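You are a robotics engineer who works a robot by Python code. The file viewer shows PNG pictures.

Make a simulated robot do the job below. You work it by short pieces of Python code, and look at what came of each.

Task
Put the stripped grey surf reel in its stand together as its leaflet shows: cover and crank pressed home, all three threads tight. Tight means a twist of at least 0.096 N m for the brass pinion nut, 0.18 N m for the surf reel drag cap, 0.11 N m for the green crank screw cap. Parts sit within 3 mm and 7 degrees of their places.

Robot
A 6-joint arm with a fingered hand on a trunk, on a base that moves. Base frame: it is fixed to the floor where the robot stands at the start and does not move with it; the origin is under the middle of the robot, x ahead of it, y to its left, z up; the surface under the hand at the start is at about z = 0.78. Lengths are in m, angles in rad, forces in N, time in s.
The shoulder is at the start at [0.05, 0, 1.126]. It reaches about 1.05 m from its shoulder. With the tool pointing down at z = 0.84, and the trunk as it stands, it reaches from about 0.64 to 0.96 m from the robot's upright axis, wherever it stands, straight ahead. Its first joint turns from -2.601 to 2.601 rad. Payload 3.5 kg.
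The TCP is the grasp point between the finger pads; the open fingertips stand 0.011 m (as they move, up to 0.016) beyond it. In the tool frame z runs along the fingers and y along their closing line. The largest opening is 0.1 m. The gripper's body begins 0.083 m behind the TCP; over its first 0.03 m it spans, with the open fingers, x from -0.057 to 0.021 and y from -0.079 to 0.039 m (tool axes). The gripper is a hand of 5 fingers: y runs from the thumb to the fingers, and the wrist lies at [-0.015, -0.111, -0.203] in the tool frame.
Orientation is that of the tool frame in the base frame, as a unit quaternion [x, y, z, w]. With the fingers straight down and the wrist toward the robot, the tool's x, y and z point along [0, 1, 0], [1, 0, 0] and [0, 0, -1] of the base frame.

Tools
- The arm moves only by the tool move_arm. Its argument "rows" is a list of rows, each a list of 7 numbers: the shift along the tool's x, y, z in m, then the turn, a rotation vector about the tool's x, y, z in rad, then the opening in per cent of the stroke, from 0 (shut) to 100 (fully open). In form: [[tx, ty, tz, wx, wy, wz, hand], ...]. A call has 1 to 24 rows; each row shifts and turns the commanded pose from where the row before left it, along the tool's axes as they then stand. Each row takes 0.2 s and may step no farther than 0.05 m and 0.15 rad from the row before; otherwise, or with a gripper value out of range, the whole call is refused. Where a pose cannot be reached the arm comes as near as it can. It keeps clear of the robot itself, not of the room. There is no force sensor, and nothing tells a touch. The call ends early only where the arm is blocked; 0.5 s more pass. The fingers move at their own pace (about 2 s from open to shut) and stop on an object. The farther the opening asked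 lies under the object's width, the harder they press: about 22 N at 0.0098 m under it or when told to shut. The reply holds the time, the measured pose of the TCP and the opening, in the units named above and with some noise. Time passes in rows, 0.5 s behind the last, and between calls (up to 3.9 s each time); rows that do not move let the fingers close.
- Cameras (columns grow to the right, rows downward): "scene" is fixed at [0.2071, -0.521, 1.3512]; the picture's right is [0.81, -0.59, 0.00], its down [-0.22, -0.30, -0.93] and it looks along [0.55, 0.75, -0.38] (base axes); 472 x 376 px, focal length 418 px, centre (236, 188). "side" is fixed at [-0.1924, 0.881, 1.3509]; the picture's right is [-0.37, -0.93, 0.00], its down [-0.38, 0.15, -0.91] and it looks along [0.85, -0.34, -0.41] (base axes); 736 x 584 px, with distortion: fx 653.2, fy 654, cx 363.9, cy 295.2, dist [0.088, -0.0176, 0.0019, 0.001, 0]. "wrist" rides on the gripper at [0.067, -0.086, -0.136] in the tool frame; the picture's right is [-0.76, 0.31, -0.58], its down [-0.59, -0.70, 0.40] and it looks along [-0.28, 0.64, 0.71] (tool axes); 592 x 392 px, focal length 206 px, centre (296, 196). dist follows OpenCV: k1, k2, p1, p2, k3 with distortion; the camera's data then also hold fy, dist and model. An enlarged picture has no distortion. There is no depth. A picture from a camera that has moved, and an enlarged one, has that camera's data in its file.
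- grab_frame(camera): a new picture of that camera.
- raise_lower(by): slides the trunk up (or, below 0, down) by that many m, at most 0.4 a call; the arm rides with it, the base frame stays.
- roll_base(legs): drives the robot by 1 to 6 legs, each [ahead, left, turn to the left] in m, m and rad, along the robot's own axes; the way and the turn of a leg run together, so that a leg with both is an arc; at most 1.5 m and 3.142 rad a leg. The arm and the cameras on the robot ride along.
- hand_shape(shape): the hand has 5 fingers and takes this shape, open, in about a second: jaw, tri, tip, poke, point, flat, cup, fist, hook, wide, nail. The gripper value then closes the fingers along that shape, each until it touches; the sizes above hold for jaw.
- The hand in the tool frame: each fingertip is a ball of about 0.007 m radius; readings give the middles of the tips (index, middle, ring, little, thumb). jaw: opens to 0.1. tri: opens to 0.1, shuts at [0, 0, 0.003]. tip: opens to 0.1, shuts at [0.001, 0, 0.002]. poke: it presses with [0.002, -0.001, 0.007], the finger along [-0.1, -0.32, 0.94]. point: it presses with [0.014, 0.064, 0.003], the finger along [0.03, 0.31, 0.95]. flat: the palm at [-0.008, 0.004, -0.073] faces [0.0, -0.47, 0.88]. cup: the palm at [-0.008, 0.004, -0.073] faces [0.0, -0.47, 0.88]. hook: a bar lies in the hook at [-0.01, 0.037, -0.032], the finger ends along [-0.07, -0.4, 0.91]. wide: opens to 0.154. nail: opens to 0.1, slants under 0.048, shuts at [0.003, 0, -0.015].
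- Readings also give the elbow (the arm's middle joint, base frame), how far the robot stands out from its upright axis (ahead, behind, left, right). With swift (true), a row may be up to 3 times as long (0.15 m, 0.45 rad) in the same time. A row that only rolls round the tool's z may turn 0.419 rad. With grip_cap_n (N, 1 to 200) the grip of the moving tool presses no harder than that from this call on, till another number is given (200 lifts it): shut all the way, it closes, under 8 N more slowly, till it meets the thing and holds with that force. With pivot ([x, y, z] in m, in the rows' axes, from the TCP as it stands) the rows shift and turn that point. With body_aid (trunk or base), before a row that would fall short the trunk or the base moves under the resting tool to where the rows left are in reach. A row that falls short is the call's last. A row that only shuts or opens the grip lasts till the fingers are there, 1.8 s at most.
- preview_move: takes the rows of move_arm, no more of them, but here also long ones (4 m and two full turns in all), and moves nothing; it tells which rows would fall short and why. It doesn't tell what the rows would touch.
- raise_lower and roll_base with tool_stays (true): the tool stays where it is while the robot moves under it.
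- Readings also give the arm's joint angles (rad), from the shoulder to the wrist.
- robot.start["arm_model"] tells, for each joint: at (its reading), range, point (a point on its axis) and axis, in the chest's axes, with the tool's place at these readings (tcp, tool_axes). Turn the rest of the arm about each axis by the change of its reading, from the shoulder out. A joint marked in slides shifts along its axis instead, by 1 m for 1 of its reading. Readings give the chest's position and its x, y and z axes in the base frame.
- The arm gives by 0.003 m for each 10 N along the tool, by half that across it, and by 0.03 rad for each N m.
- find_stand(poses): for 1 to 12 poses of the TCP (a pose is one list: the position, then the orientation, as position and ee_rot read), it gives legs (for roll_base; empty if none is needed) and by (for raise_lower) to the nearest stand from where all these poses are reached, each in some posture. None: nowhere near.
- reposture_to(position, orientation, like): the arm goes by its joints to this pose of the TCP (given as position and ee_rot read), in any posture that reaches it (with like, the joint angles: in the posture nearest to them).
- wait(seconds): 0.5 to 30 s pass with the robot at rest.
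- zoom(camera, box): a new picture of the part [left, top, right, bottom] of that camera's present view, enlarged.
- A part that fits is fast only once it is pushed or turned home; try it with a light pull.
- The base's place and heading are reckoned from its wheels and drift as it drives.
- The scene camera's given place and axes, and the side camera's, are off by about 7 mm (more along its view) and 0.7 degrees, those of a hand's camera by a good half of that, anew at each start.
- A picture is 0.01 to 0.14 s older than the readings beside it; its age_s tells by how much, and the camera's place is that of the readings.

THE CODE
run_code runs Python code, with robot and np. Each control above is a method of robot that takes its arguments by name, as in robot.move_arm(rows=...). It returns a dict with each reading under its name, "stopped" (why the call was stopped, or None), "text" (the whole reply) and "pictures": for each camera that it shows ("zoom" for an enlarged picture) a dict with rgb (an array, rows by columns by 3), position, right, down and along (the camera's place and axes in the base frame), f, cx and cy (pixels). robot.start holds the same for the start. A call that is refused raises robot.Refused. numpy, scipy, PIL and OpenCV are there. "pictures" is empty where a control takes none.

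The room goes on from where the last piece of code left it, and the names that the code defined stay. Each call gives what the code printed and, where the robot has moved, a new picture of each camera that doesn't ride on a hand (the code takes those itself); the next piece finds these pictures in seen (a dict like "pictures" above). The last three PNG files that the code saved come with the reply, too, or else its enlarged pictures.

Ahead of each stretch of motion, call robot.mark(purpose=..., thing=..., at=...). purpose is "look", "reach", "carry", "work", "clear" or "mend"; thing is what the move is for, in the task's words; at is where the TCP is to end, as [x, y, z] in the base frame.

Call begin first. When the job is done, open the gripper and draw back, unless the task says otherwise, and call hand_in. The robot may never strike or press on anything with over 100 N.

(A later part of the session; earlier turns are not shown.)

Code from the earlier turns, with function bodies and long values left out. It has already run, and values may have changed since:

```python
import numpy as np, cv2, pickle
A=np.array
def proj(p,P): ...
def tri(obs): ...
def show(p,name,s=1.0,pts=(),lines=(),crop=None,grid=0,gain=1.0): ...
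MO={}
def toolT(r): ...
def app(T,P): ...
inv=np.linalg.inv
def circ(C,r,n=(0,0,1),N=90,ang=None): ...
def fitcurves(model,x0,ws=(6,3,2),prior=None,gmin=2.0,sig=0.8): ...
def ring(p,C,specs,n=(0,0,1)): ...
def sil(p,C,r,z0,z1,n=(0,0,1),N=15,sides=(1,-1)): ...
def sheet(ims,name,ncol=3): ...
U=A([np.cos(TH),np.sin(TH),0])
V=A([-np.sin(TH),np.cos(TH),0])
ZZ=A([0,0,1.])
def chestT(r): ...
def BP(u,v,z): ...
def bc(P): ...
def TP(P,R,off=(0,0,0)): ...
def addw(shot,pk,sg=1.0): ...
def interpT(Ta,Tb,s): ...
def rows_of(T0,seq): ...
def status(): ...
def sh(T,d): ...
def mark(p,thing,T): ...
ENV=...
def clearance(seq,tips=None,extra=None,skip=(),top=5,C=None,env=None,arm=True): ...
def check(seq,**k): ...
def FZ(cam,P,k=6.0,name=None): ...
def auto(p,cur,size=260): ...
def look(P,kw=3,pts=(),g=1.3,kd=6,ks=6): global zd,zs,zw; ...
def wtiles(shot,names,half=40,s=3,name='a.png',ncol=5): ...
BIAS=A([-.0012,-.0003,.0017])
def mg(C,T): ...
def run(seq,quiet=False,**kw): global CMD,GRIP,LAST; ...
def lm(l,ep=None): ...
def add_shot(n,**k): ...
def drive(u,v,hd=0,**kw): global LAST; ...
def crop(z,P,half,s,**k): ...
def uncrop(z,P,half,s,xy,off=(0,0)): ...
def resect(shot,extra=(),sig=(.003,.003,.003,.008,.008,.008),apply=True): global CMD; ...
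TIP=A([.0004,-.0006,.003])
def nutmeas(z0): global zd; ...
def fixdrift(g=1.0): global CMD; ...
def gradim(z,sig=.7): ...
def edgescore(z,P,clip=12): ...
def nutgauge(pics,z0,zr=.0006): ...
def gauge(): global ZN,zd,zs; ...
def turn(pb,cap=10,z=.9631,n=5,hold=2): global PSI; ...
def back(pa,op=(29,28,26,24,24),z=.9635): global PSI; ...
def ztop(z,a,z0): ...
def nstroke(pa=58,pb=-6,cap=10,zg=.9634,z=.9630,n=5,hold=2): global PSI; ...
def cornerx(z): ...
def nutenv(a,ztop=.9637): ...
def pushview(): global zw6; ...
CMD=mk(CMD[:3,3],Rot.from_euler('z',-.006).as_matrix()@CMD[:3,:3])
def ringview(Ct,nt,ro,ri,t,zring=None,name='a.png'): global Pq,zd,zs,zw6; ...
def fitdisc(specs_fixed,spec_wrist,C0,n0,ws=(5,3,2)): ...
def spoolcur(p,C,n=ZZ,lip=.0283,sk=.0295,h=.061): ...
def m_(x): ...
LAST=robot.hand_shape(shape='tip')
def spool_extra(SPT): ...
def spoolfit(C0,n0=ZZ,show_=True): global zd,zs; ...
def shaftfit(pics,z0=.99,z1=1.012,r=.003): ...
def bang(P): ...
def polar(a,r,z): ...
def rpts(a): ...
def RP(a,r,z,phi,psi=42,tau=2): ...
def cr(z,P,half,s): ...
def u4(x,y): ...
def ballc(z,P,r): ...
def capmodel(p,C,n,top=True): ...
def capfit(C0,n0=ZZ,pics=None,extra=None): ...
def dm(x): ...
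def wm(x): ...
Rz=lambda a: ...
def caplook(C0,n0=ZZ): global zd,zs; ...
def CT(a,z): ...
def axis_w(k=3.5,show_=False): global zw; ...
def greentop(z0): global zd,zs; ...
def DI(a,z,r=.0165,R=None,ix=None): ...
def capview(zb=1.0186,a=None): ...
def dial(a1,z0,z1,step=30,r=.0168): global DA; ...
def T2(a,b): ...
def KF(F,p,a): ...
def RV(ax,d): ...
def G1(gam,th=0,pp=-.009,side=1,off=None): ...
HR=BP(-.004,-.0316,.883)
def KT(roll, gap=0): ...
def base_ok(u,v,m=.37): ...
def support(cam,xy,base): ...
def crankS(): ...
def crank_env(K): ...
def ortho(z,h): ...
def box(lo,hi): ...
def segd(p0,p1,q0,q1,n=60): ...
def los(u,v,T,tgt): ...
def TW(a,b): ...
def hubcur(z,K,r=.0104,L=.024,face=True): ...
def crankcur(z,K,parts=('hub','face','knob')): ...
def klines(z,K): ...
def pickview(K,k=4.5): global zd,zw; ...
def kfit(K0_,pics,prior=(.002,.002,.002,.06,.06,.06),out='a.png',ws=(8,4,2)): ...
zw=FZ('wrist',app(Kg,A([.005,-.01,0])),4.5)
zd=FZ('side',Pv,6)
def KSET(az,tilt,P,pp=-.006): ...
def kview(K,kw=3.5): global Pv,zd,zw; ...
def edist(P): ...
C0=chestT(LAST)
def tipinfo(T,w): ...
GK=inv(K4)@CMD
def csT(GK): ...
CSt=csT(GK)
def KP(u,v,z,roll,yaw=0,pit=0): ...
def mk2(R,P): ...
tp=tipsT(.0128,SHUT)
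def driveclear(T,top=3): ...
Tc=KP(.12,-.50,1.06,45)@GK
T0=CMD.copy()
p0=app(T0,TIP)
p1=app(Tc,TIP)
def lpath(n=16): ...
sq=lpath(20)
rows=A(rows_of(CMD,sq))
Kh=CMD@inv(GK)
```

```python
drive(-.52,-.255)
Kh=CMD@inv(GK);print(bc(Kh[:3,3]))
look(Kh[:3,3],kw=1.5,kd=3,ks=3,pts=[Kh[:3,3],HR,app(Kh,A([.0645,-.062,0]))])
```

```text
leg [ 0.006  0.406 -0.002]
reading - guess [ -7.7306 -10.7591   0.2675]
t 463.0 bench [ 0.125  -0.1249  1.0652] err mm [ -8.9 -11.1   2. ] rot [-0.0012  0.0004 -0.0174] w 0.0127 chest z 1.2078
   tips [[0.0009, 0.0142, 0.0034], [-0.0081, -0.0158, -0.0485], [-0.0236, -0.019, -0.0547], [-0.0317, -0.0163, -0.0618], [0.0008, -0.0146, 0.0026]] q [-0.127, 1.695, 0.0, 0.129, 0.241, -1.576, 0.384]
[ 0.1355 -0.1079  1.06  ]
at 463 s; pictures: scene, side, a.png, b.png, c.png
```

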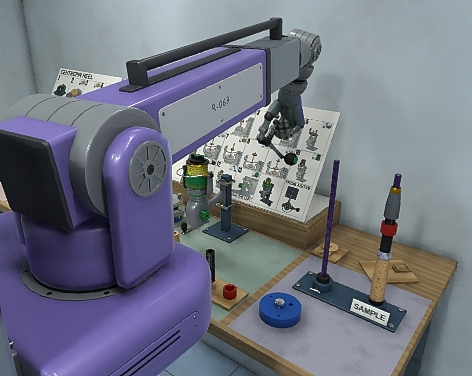

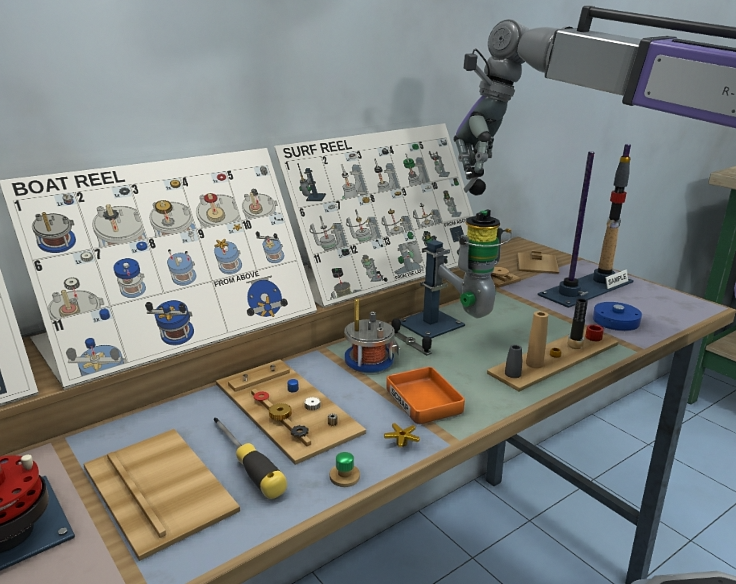

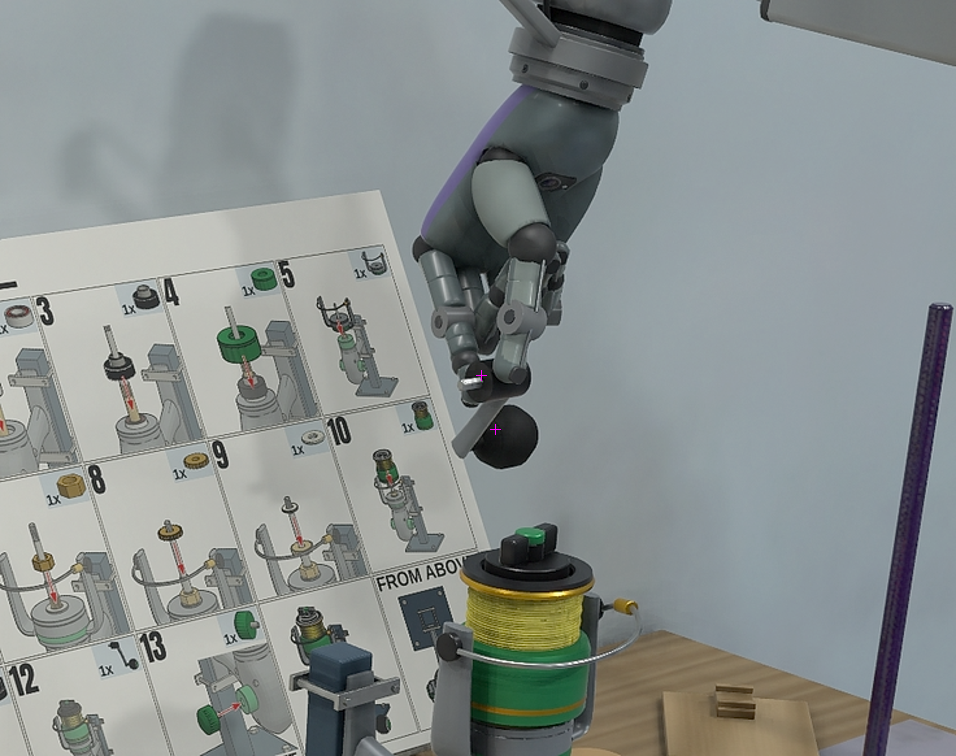

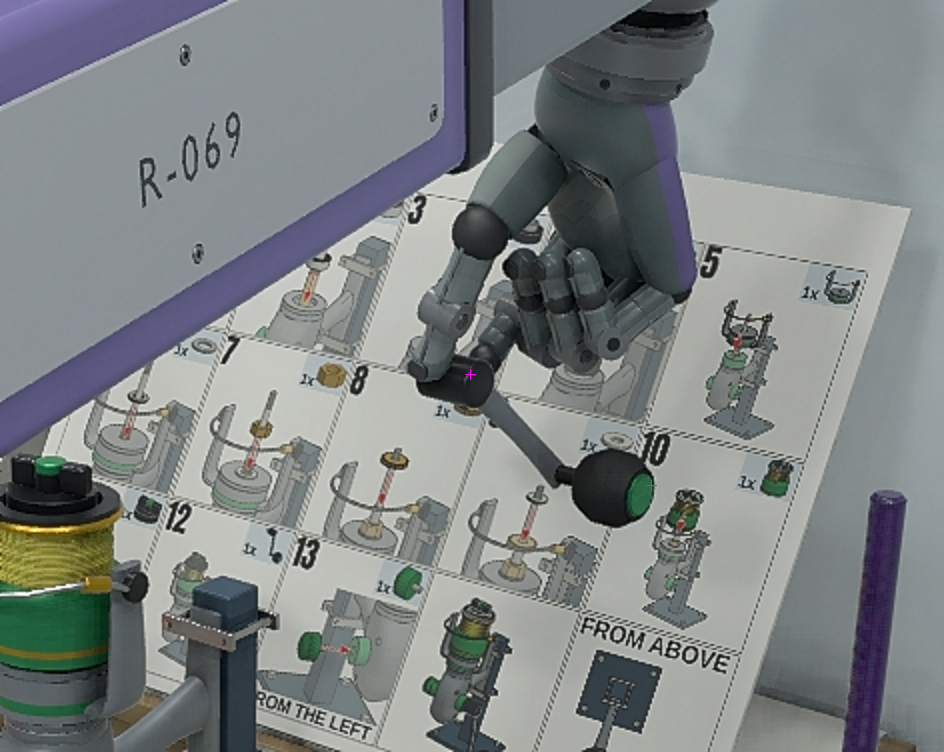

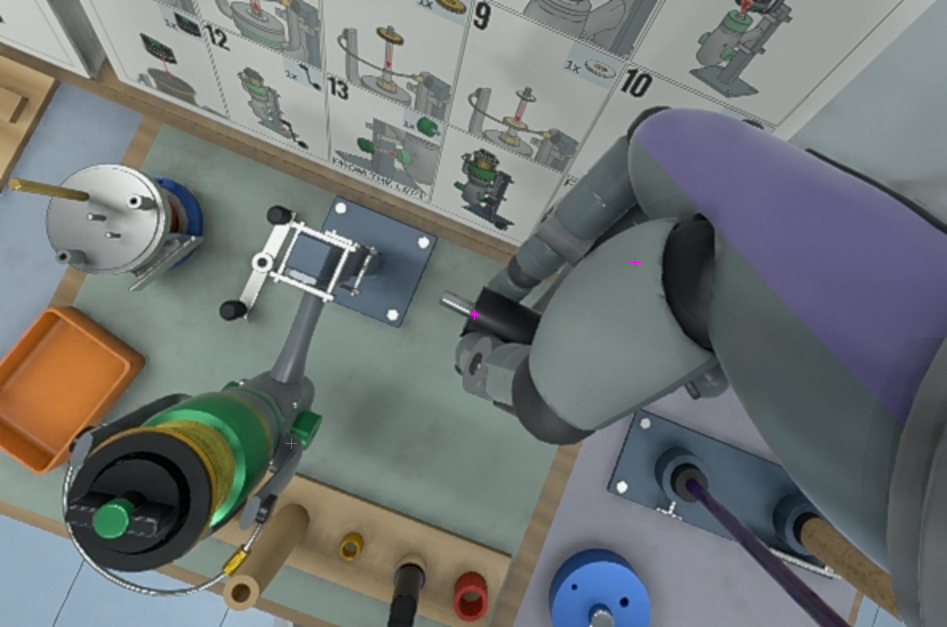

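```python
add_shot('k9')
wtiles('k9',['sbolt','boltBL','boltFR','bolt1','bolt2','boatpin','cork','cone','blue','purple'],half=60,s=2)
print({k:np.round(bc(lm(k)),3).tolist() for k in ['sbolt','boltBL','boltFR','bolt1','bolt2','boatpin','cork','cone','blue','purple']})
print({k:MO['k9',k] for k in ['sbolt','boltBL','boltFR'] if ('k9',k) in MO})
```

```text
purple out
{'sbolt': [0.075, 0.04, 0.788], 'boltBL': [0.145, 0.04, 0.788], 'boltFR': [0.075, -0.04, 0.788], 'bolt1': [0.009, -0.289, 0.788], 'bolt2': [0.069, -0.29, 0.788], 'boatpin': [0.079, 0.204, 0.899], 'cork': [-0.117, -0.03, 0.881], 'cone': [-0.117, 0.025, 0.836], 'blue': [-0.093, -0.304, 0.81], 'purple': [0.039, -0.335, 1.084]}
{'sbolt': (np.int64(234), np.int64(135), 2), 'boltBL': (np.int64(237), np.int64(138), 2), 'boltFR': (np.int64(238), np.int64(135), 2)}
at 463 s; pictures: a.png
```

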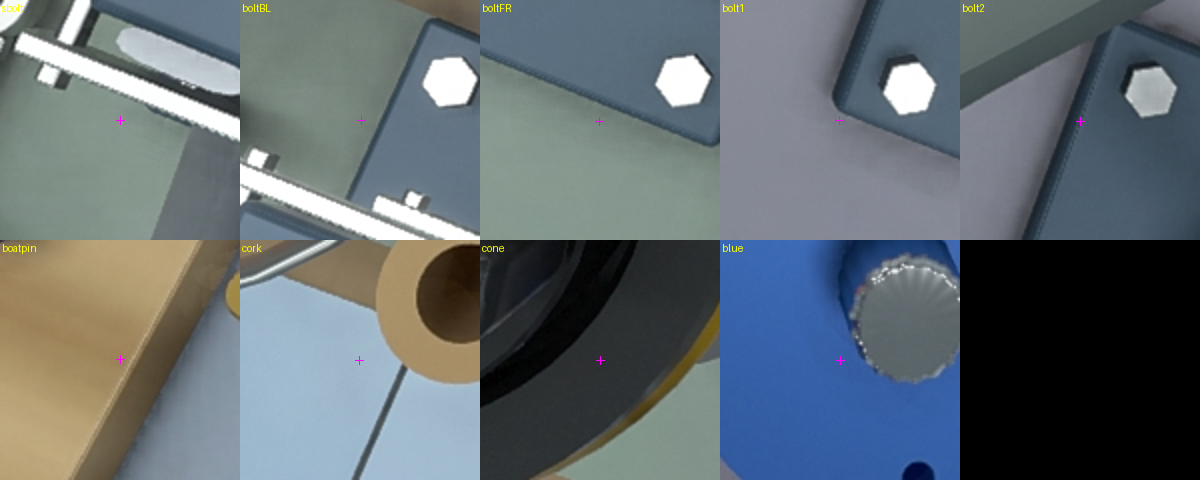

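```python
addw('k9',{'boltBL':(450,82),'boltFR':(683,81),'bolt1':(909,89),'bolt2':(1150,91),'cork':(462,297),'blue':(909,322)})
resect('k9',sig=(.015,.015,.002,.005,.005,.012))
status()
add_shot('k10');wtiles('k10',['boltBL','boltFR','bolt1','bolt2','boatpin','cork','blue'],half=60,s=2,name='c.png')
Kh=CMD@inv(GK);Pv=app(Kh,A([.03,-.03,0]))
zd=FZ('side',Pv,6);zs=FZ('scene',Pv,6);crop(zd,Pv,160,3,lines=klines(zd,Kh)).save('a.png');crop(zs,Pv,150,3,lines=klines(zs,Kh)).save('b.png')
```

```text
offset u,v,z mm [-11.25  11.32   0.59] rot [ 0.0009 -0.0055 -0.007 ] res [-0.7 -0.  -0.5  0.6 -0.3 -0.3  0.2  0.5  0.5 -0.8  0.4  0.4  0.5 -0.7  4.6  0.2 -1.1 -0.6]
t 463.0 bench [ 0.125  -0.1249  1.0652] err mm [  5.  -18.9   1.4] rot [-0.0009  0.0019 -0.0263] w 0.0127 chest z 1.2078
   tips [[0.0009, 0.0142, 0.0034], [-0.0081, -0.0158, -0.0485], [-0.0236, -0.019, -0.0547], [-0.0317, -0.0163, -0.0618], [0.0008, -0.0146, 0.0026]] q [-0.127, 1.695, 0.0, 0.129, 0.241, -1.576, 0.384]
at 463 s; pictures: c.png, a.png, b.png
```

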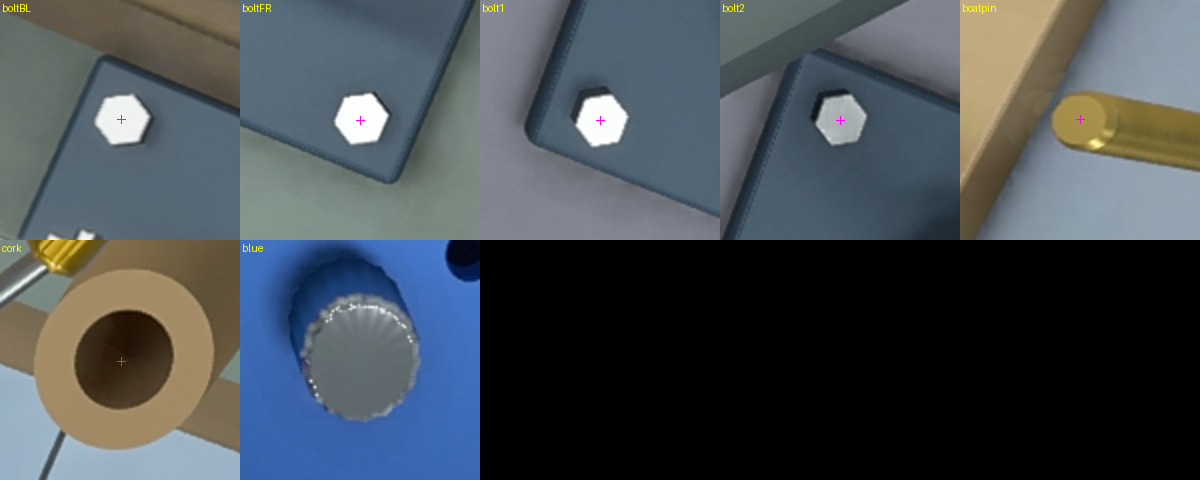

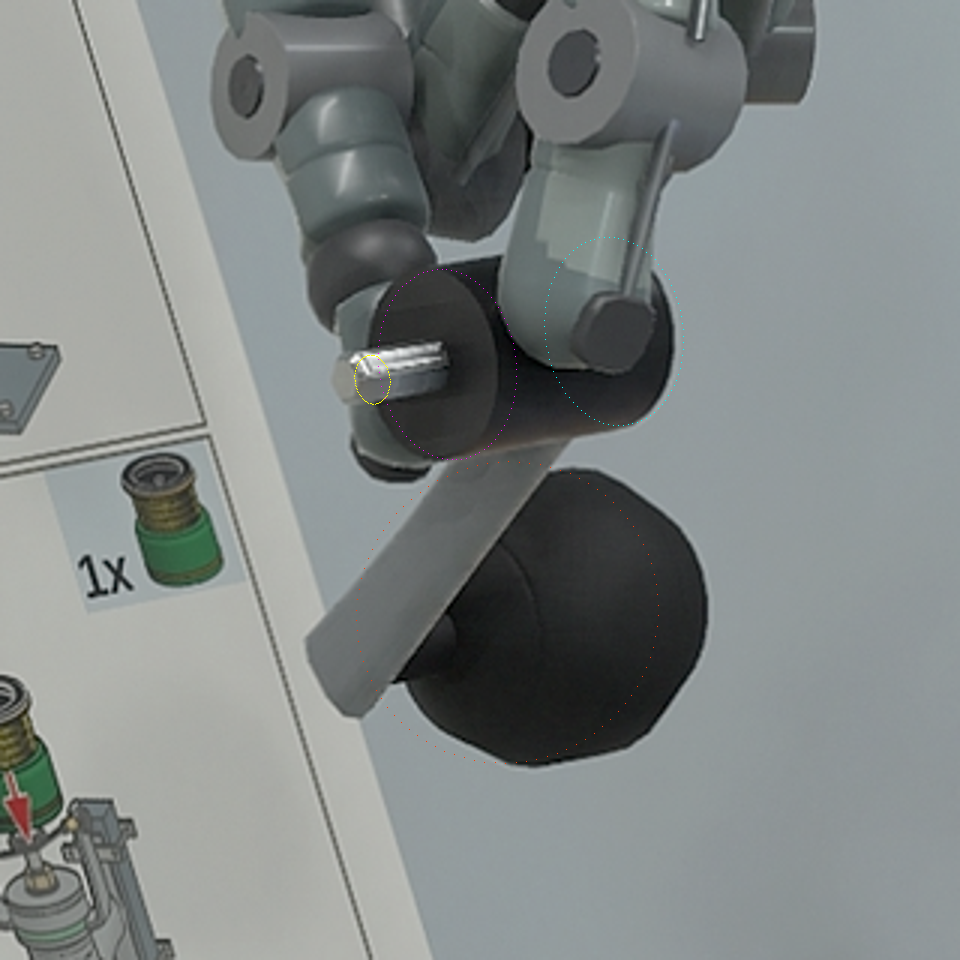

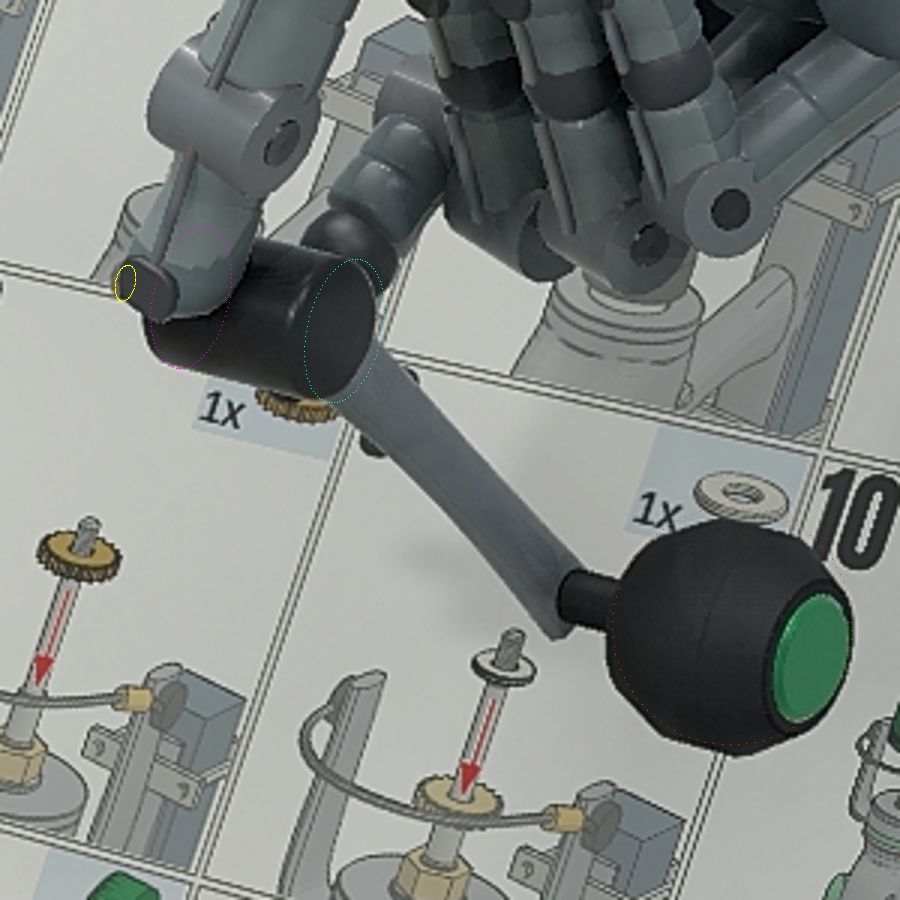

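```python
zw=FZ('wrist',app(Kh,A([.005,-.01,0])),3.5)
K6=kfit(Kh,[(zw,['hub','pin']),(zd,['face','pin','knob']),(zs,['hubback','knob','stem'])],prior=(.003,.003,.003,.12,.12,.12),out='c.png',ws=(18,10,5,2))
crop(zd,Pv,160,3,lines=klines(zd,K6)).save('a.png');show(zw,'b.png',2,lines=klines(zw,K6),gain=1.3)
print(np.round(inv(K6)@CMD,4))
```

```text
fit [0.57 1.37 0.59] [ 2.35  0.97 -3.48] 0.39748688500820545
[[-0.0886  0.979   0.1836 -0.0015]
 [ 0.9468  0.0255  0.3209 -0.0101]
 [ 0.3095  0.2022 -0.9291  0.0029]
 [ 0.      0.      0.      1.    ]]
at 463 s; pictures: c.png, a.png, b.png
```

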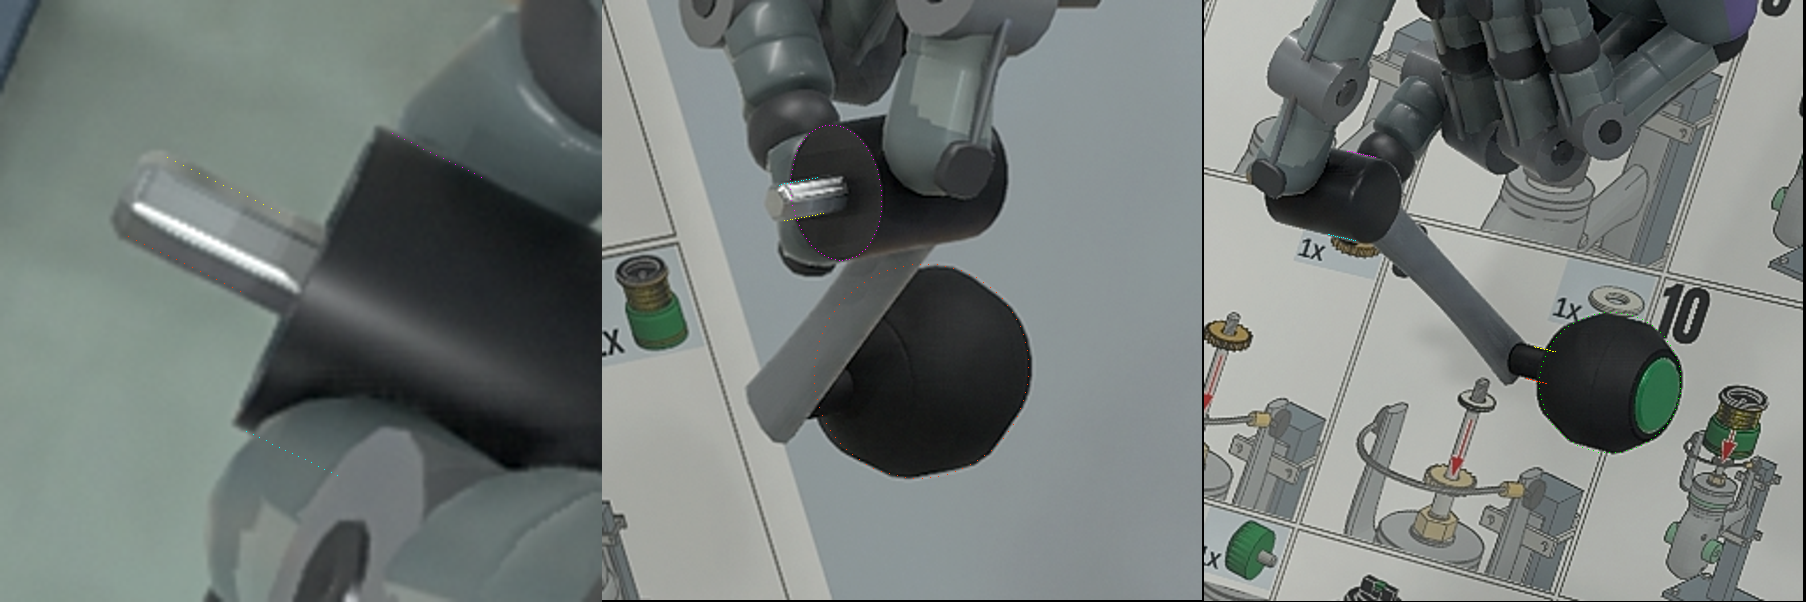

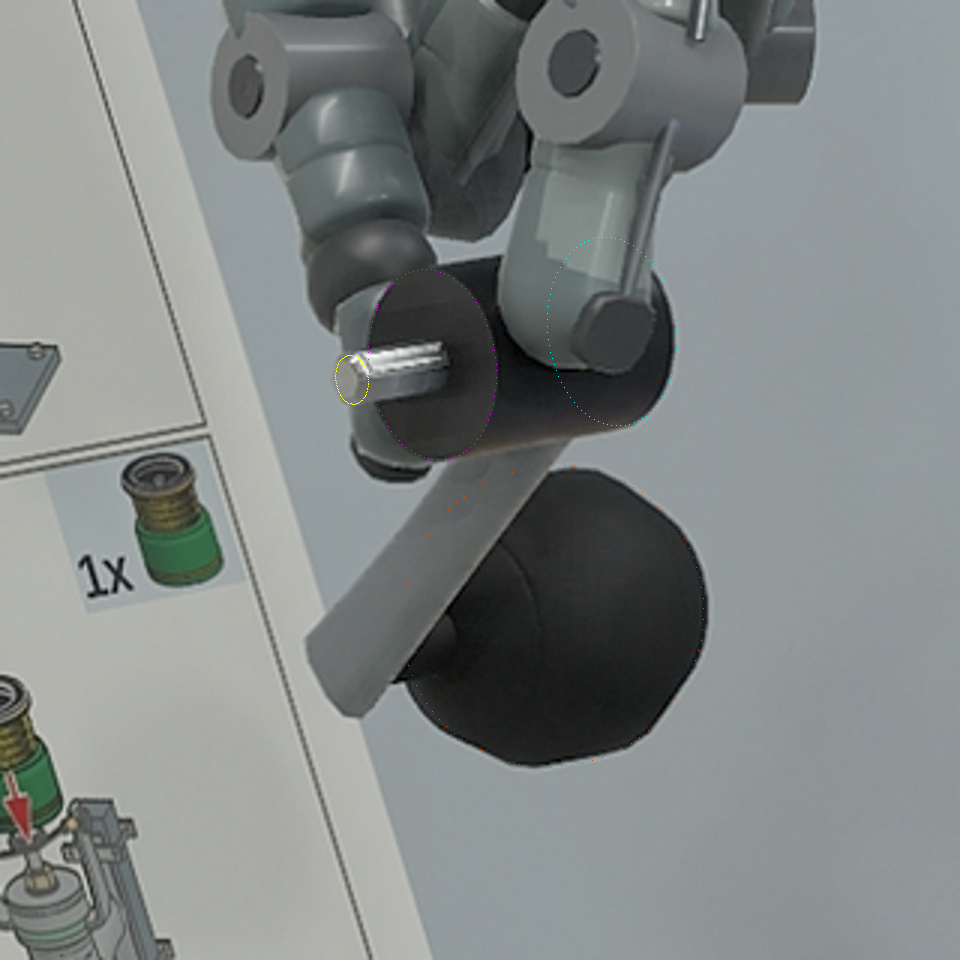

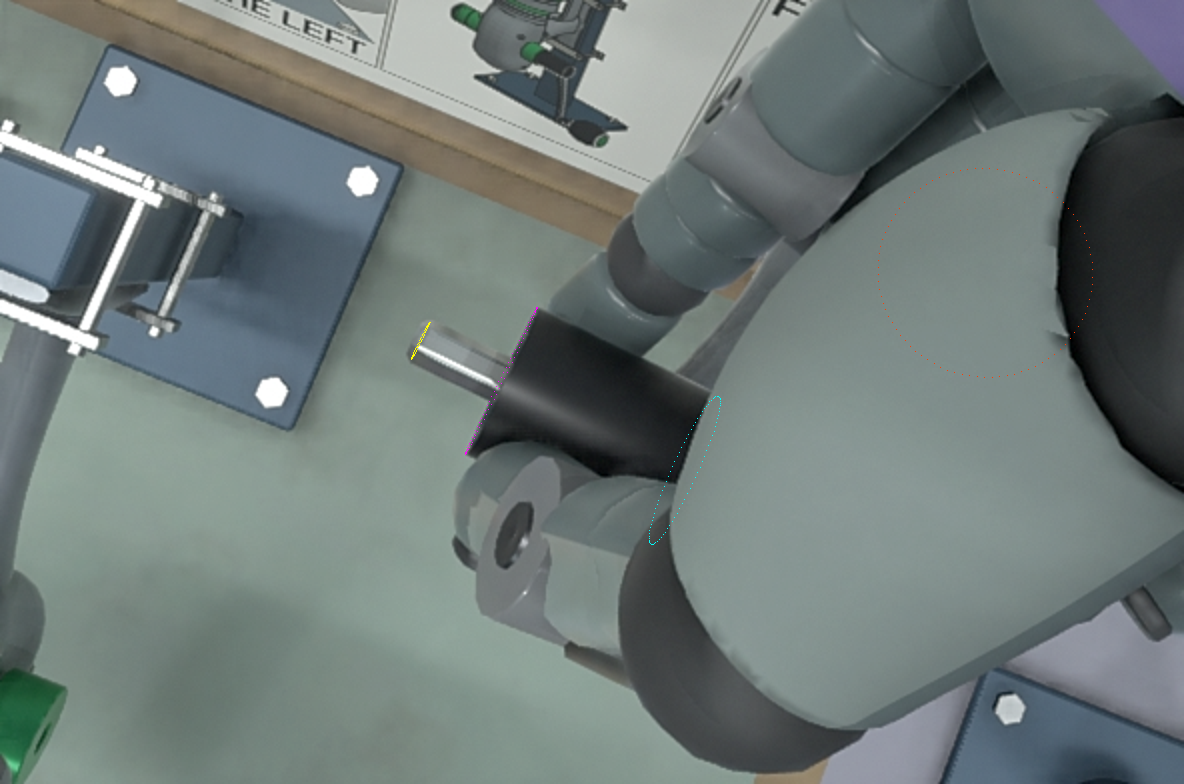

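```python
GK=inv(K6)@CMD;CSt=csT(GK)
zhw=FZ('wrist',HR,6);zhs=FZ('scene',HR,6)
def hl(z,H): return [proj(z,circ(H,r,V)) for r in (.012,.0032)]+[proj(z,circ(H+.01*V,.012,V))]
sheet([crop(zhw,HR,100,3,lines=hl(zhw,HR)),crop(zhs,HR,75,4,lines=hl(zhs,HR))],'a.png',2)
z=robot.zoom(camera='scene',box=[235,172,315,232])['pictures']['zoom'];show(z,'b.png',2.5,gain=1.2)
z=robot.zoom(camera='wrist',box=[235,80,355,160])['pictures']['zoom'];show(z,'c.png',2,gain=1.2)
```

```text
at 463 s; pictures: a.png, b.png, c.png
```

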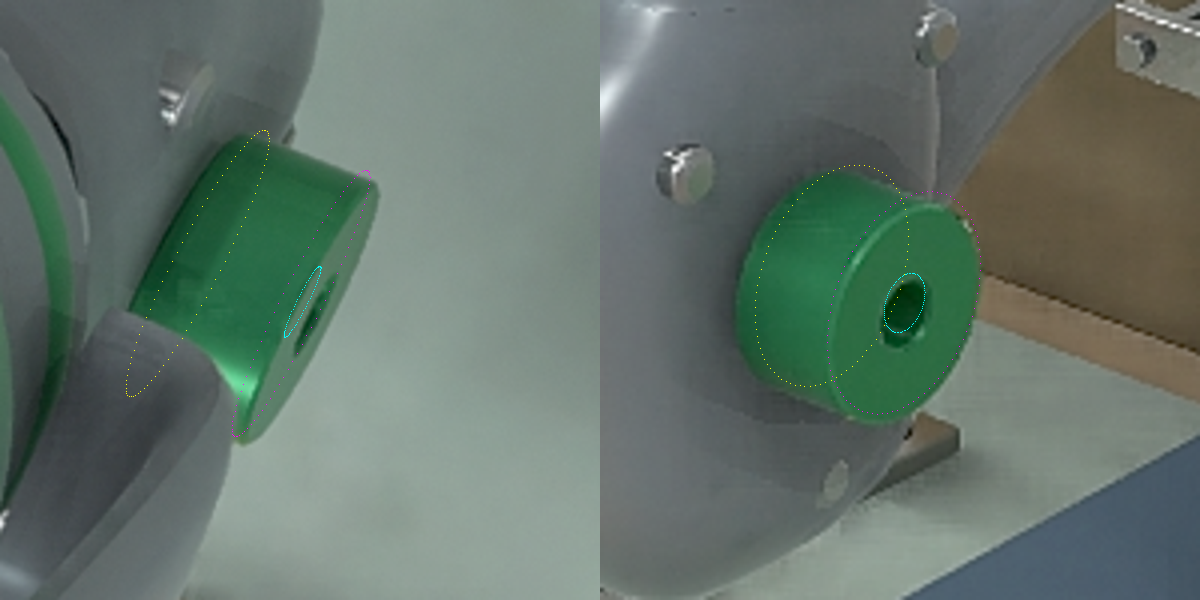

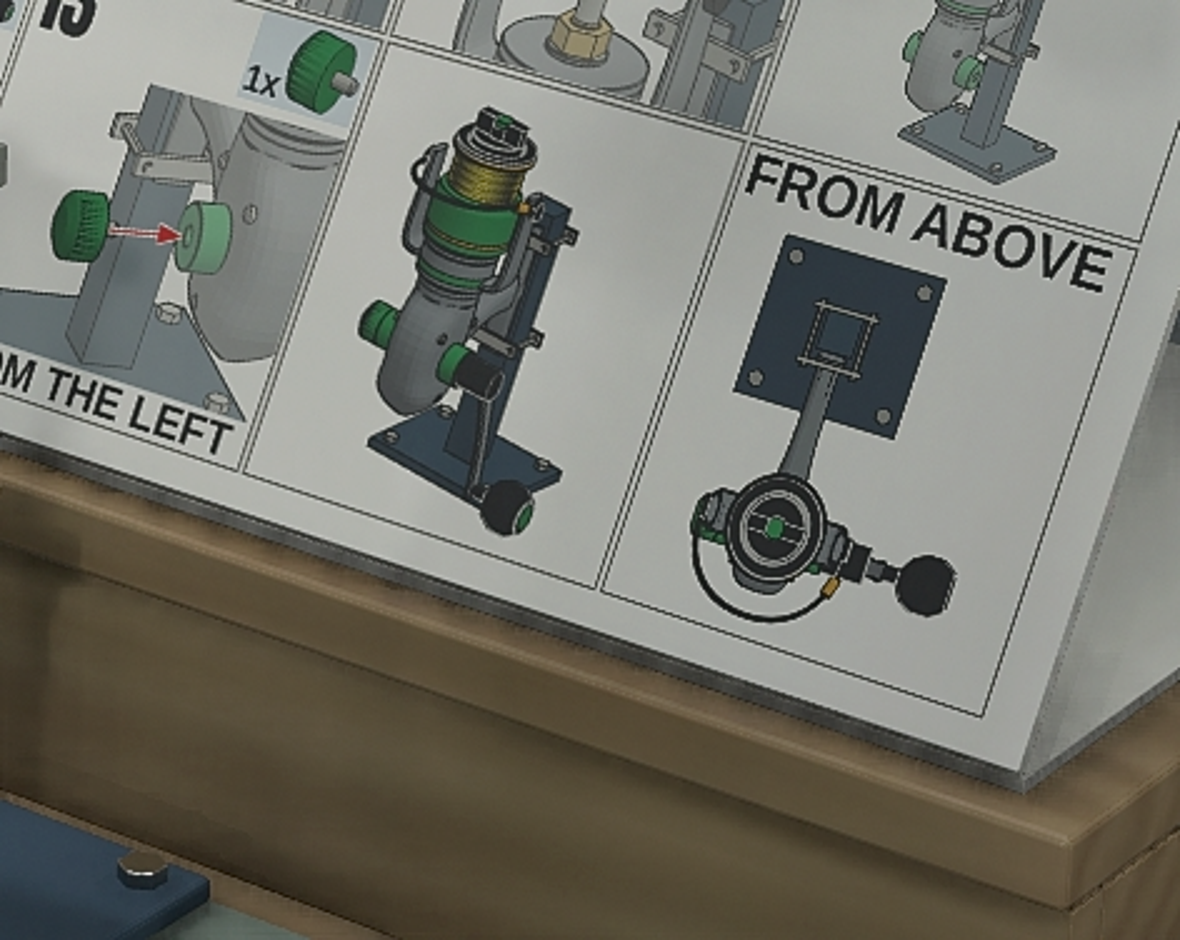

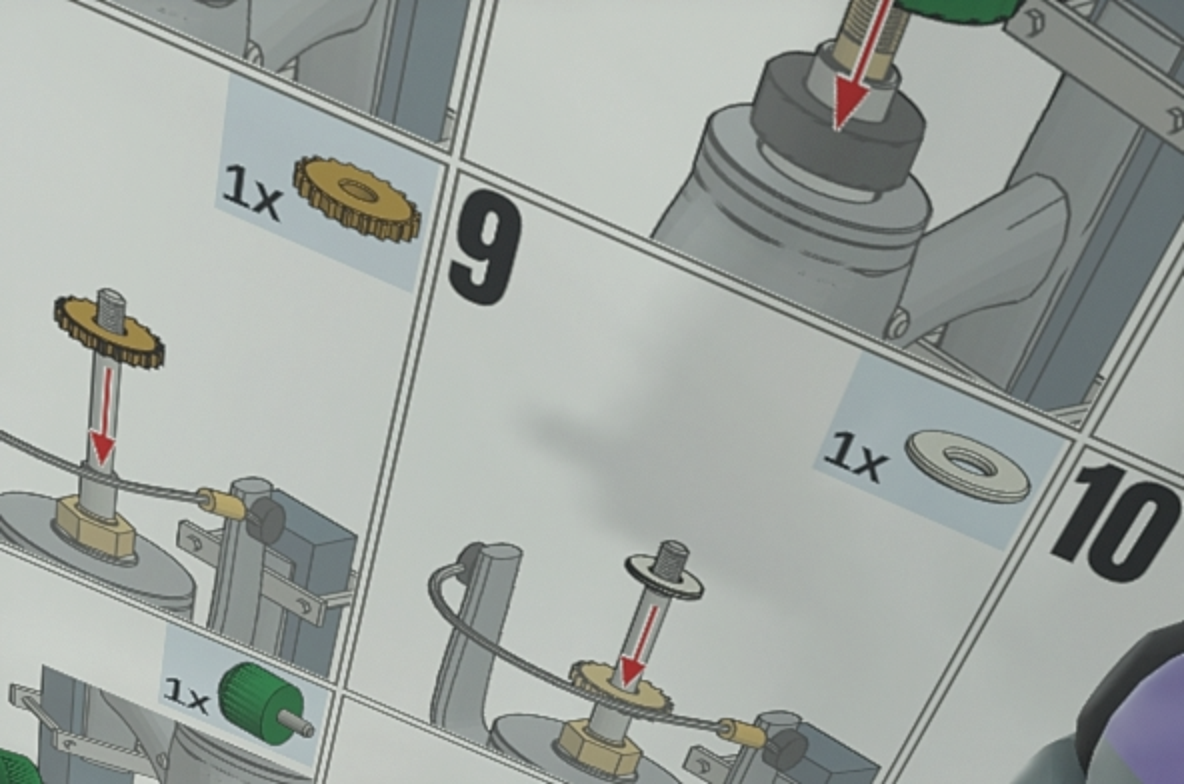

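```python
def hubfit(H0,pics,out='a.png'):
    def m(x):
        H=H0+x[0]*U+x[1]*V+x[2]*ZZ;o=[]
        for z in pics:
            o+=sil(z,H,.012+x[3],.002,.009,V)
            d=z['position']-H
            o+=ring(z,H,[(.012+x[3]-.0003,0,'all')],V)
        return o
    x,e=fitcurves(m,np.zeros(4),ws=(8,4,2),prior=[.003,.003,.003,.0005]);cur=m(x)
    sheet([auto(z,[c for c in cur if c[0] is z],600) for z in pics],out,3)
    print(x*1000,e);return H0+x[0]*U+x[1]*V+x[2]*ZZ
H1=hubfit(HR,[zhw,zhs]);print(bc(H1))
a=uncrop(zhw,HR,100,3,(315,313));b=uncrop(zhs,HR,75,4,(903,313),off=(600,0))
H2=tri([zhw,zhs],[a,b]) if True else None
print(H2)
```

```text
[-0.94   -1.2242 -0.8412 -0.1507] 0.2359804578560037
[-0.0049 -0.0328  0.8822]
Traceback (most recent call last):
  File "code305", line 14, in <module>
    H2=tri([zhw,zhs],[a,b]) if True else None
       ~~~^^^^^^^^^^^^^^^^^
TypeError: tri() takes 1 positional argument but 2 were given
at 463 s; pictures: a.png
```

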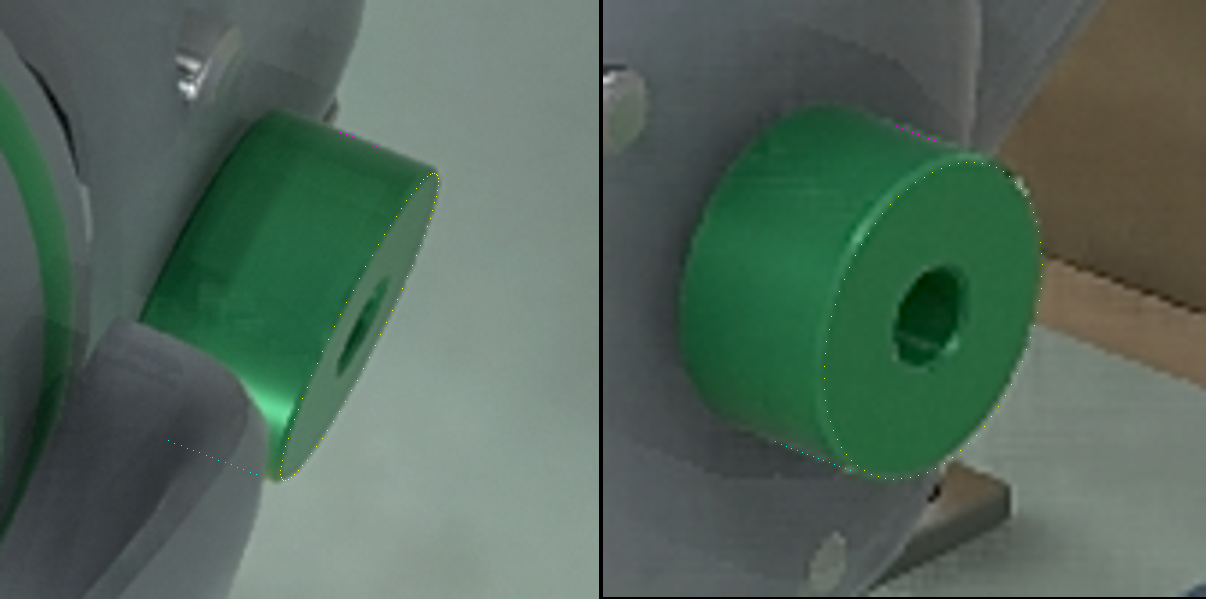

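```python
HR=H1.copy()
C1=chestT(LAST)
Cw=CMD@inv(sh(toolT(LAST),-BIAS))@mk2(C1[:3,:3],C1[:3,3]) if False else C1
print(bc(C1[:3,3]))
Tp=KT(90,.020)@GK
T0=CMD.copy();Ka=T0@inv(GK);Kb=KT(90,.020);pa=bc(Ka[:3,3]);pb=bc(Kb[:3,3]);print(pa,pb)
def bez(P,s):
    P=[A(p,float) for p in P]
    while len(P)>1: P=[a+(b-a)*s for a,b in zip(P[:-1],P[1:])]
    return P[0]
ctrl=[pa,[.08,-.115,.98],[pb[0]+.01,-.125,.885],[pb[0],-.10,pb[2]],pb]
sq=[];n=20
for i in range(1,n+1):
    t=i/n;s=(1-np.cos(np.pi*t))/2
    a=np.clip(s/.92,0,1);a=.5*a+.5*(1-np.cos(np.pi*a))/2
    K=interpT(Ka,Kb,a);K[:3,3]=BP(*bez(ctrl,s));sq.append((K@GK,0))
rows=A(rows_of(CMD,sq));print(np.round(np.linalg.norm(rows[:,:3],axis=1)*1000),np.round(np.linalg.norm(rows[:,3:6],axis=1),2))
print([round(float(mg(C1,T)),2) for T,g in sq])
check(sq,tips=tp,extra=CSt,top=12)
print([round(float(mg(C1,KT(90,g)@GK)),3) for g in (.02,.01,0,-.005)])
print(clearance([(KT(90,0)@GK,0)],tips=tp,top=10))
print(robot.preview_move(rows=rows_of(CMD,sq+[(KT(90,-.004)@GK,0)]))['text'][:200])
```

```text
[-0.5177 -0.265   1.2078]
[ 0.125  -0.0952  1.0606] [-0.0049 -0.0528  0.8822]
[ 2.  7. 12. 16. 20. 23. 25. 25. 23. 21. 17. 14. 11. 10.  9.  8.  7.  5.  3.  1.] [0.   0.01 0.02 0.02 0.03 0.05 0.06 0.07 0.08 0.08 0.08 0.08 0.06 0.05 0.04 0.03 0.01 0.   0.   0.  ]
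[0.44, 0.44, 0.44, 0.44, 0.43, 0.42, 0.39, 0.36, 0.32, 0.28, 0.24, 0.19, 0.15, 0.12, 0.1, 0.09, 0.09, 0.09, 0.09, 0.09]
20 rows; margin 0.09 dq max [0.01 0.04 0.   0.01 0.02 0.05 0.02] end q [-0.22  1.3   0.    0.18  0.42 -1.92  0.49]
  clear [('held', 'hubs', 7.7, 19), ('held', 'body', 15.6, 19), ('held', 'table', 20.4, 19), ('cam', 'clamps', 21.2, 19), ('thumb', 'hubs', 22.0, 19), ('index', 'hubs', 22.6, 19), ('index', 'body', 27.8, 19), ('thumb', 'rotor', 28.4, 19), ('thumb', 'body', 28.9, 19), ('held', 'nutS', 33.1, 19), ('held', 'post', 37.0, 19), ('thumb', 'shaft', 37.7, 19)]
[0.092, 0.097, 0.103, 0.105]
[('thumb', 'hubs', 3.4, 0), ('index', 'hubs', 5.2, 0), ('index', 'body', 7.8, 0), ('thumb', 'body', 9.1, 0), ('thumb', 'rotor', 16.1, 0), ('cam', 'clamps', 17.4, 0), ('thumb', 'shaft', 20.4, 0), ('palm', 'clamps', 23.0, 0), ('index', 'nutS', 25.4, 0), ('thumb', 'nutS', 26.4, 0)]
every row is in reach
fingertips at the last pose, as now bent (base frame): [[0.721, 0.255, 0.871], [0.766, 0.24, 0.909], [0.77, 0.224, 0.912], [0.777, 0.215, 0.91], [0.716, 0.253, 0.898]]
at 463 s; pictures: scene, side
```

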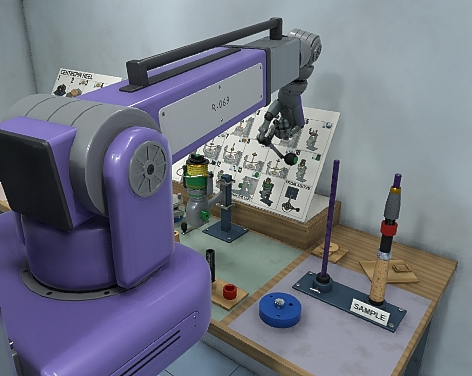

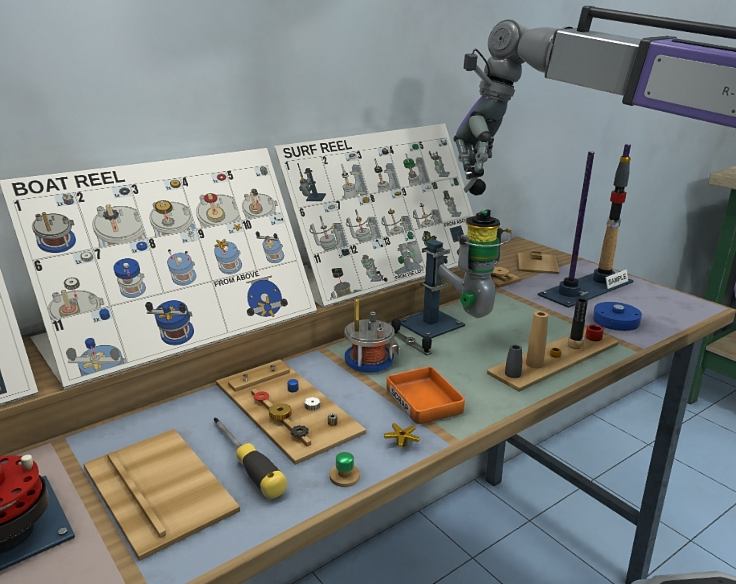

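```python
Pc=app(CMD,A([.067,-.086,-.136]));zd=FZ('side',Pc,6)
crop(zd,Pc,200,2.2,lines=[ballc(zd,Pc,.02),ballc(zd,Pc,.03)]).save('a.png')
Pt=BP(.106,0,.955);z2=FZ('side',Pt,6);Tf=KT(90,0)@GK;Pf=app(Tf,A([.067,-.086,-.136]));print(bc(Pf))
crop(z2,Pt,200,2.2,lines=[ballc(z2,Pf,.02),ballc(z2,Pf,.03)]+[proj(z2,A([BP(u,v,z) for u in np.linspace(.089,.123,20) for v in (-.015,.015)])) for z in (.95,.96)]).save('b.png')
print([ (k,round(float(ENV[k](bc(Pf)[None])[0]),4)) for k in ('post','clamps')])
```

```text
[ 0.1277 -0.0254  0.9987]
[('post', 0.0488), ('clamps', 0.0267)]
at 463 s; pictures: a.png, b.png
```

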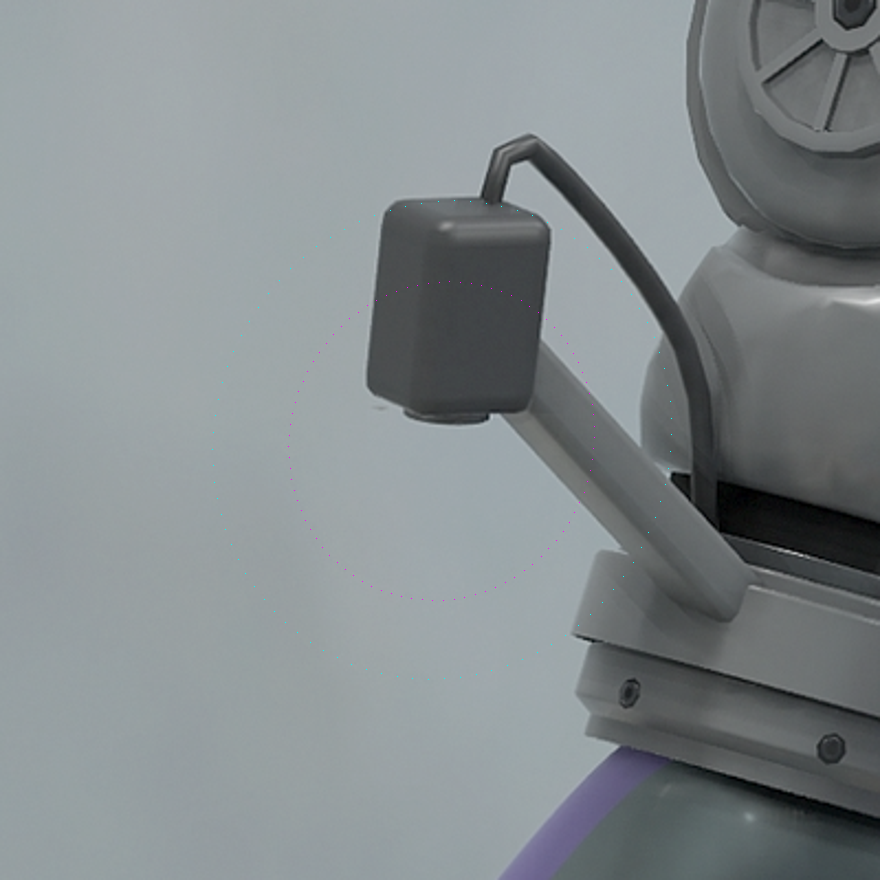

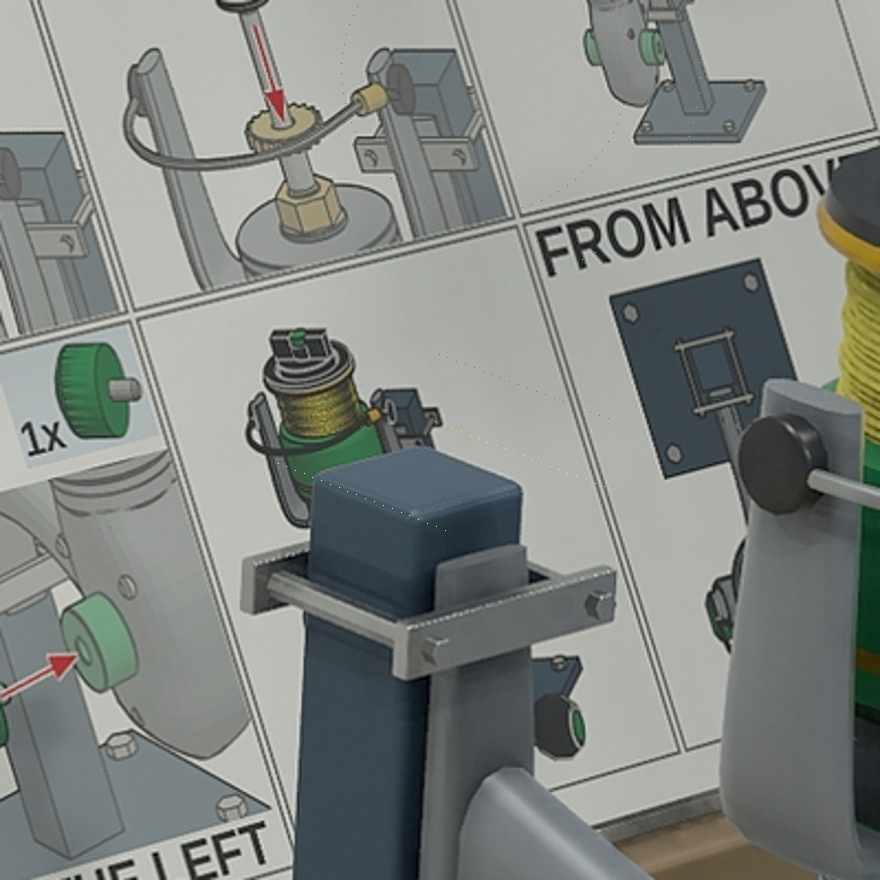

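```python
run(sq)
Kh=CMD@inv(GK)
def kview2(K):
    global zw,zs,zd,Pv
    Pm=(HR+K[:3,3])/2
    zw=FZ('wrist',Pm,4);show(zw,'a.png',2,lines=klines(zw,K)+hl(zw,HR),gain=1.3)
    Pv=app(K,A([.03,-.025,0]));zs=FZ('scene',Pv,6);crop(zs,Pv,160,3,lines=klines(zs,K)+hl(zs,HR)).save('b.png')
    zd=FZ('side',Pv,6);crop(zd,Pv,220,2,lines=klines(zd,K)).save('c.png')
kview2(Kh)
```

```text
t 467.4 bench [-0.0012 -0.0786  0.8849] err mm [  5.1 -14.8   1.3] rot [-0.0002  0.0016 -0.0254] w 0.0122 chest z 1.2078
   tips [[0.0009, 0.0142, 0.0034], [-0.0081, -0.0158, -0.0485], [-0.0236, -0.019, -0.0547], [-0.0317, -0.0163, -0.0618], [-0.0001, -0.0146, 0.0031]] q [-0.185, 1.297, 0.0, 0.178, 0.421, -1.918, 0.487]
at 467 s; pictures: scene, side, a.png, b.png, c.png
```

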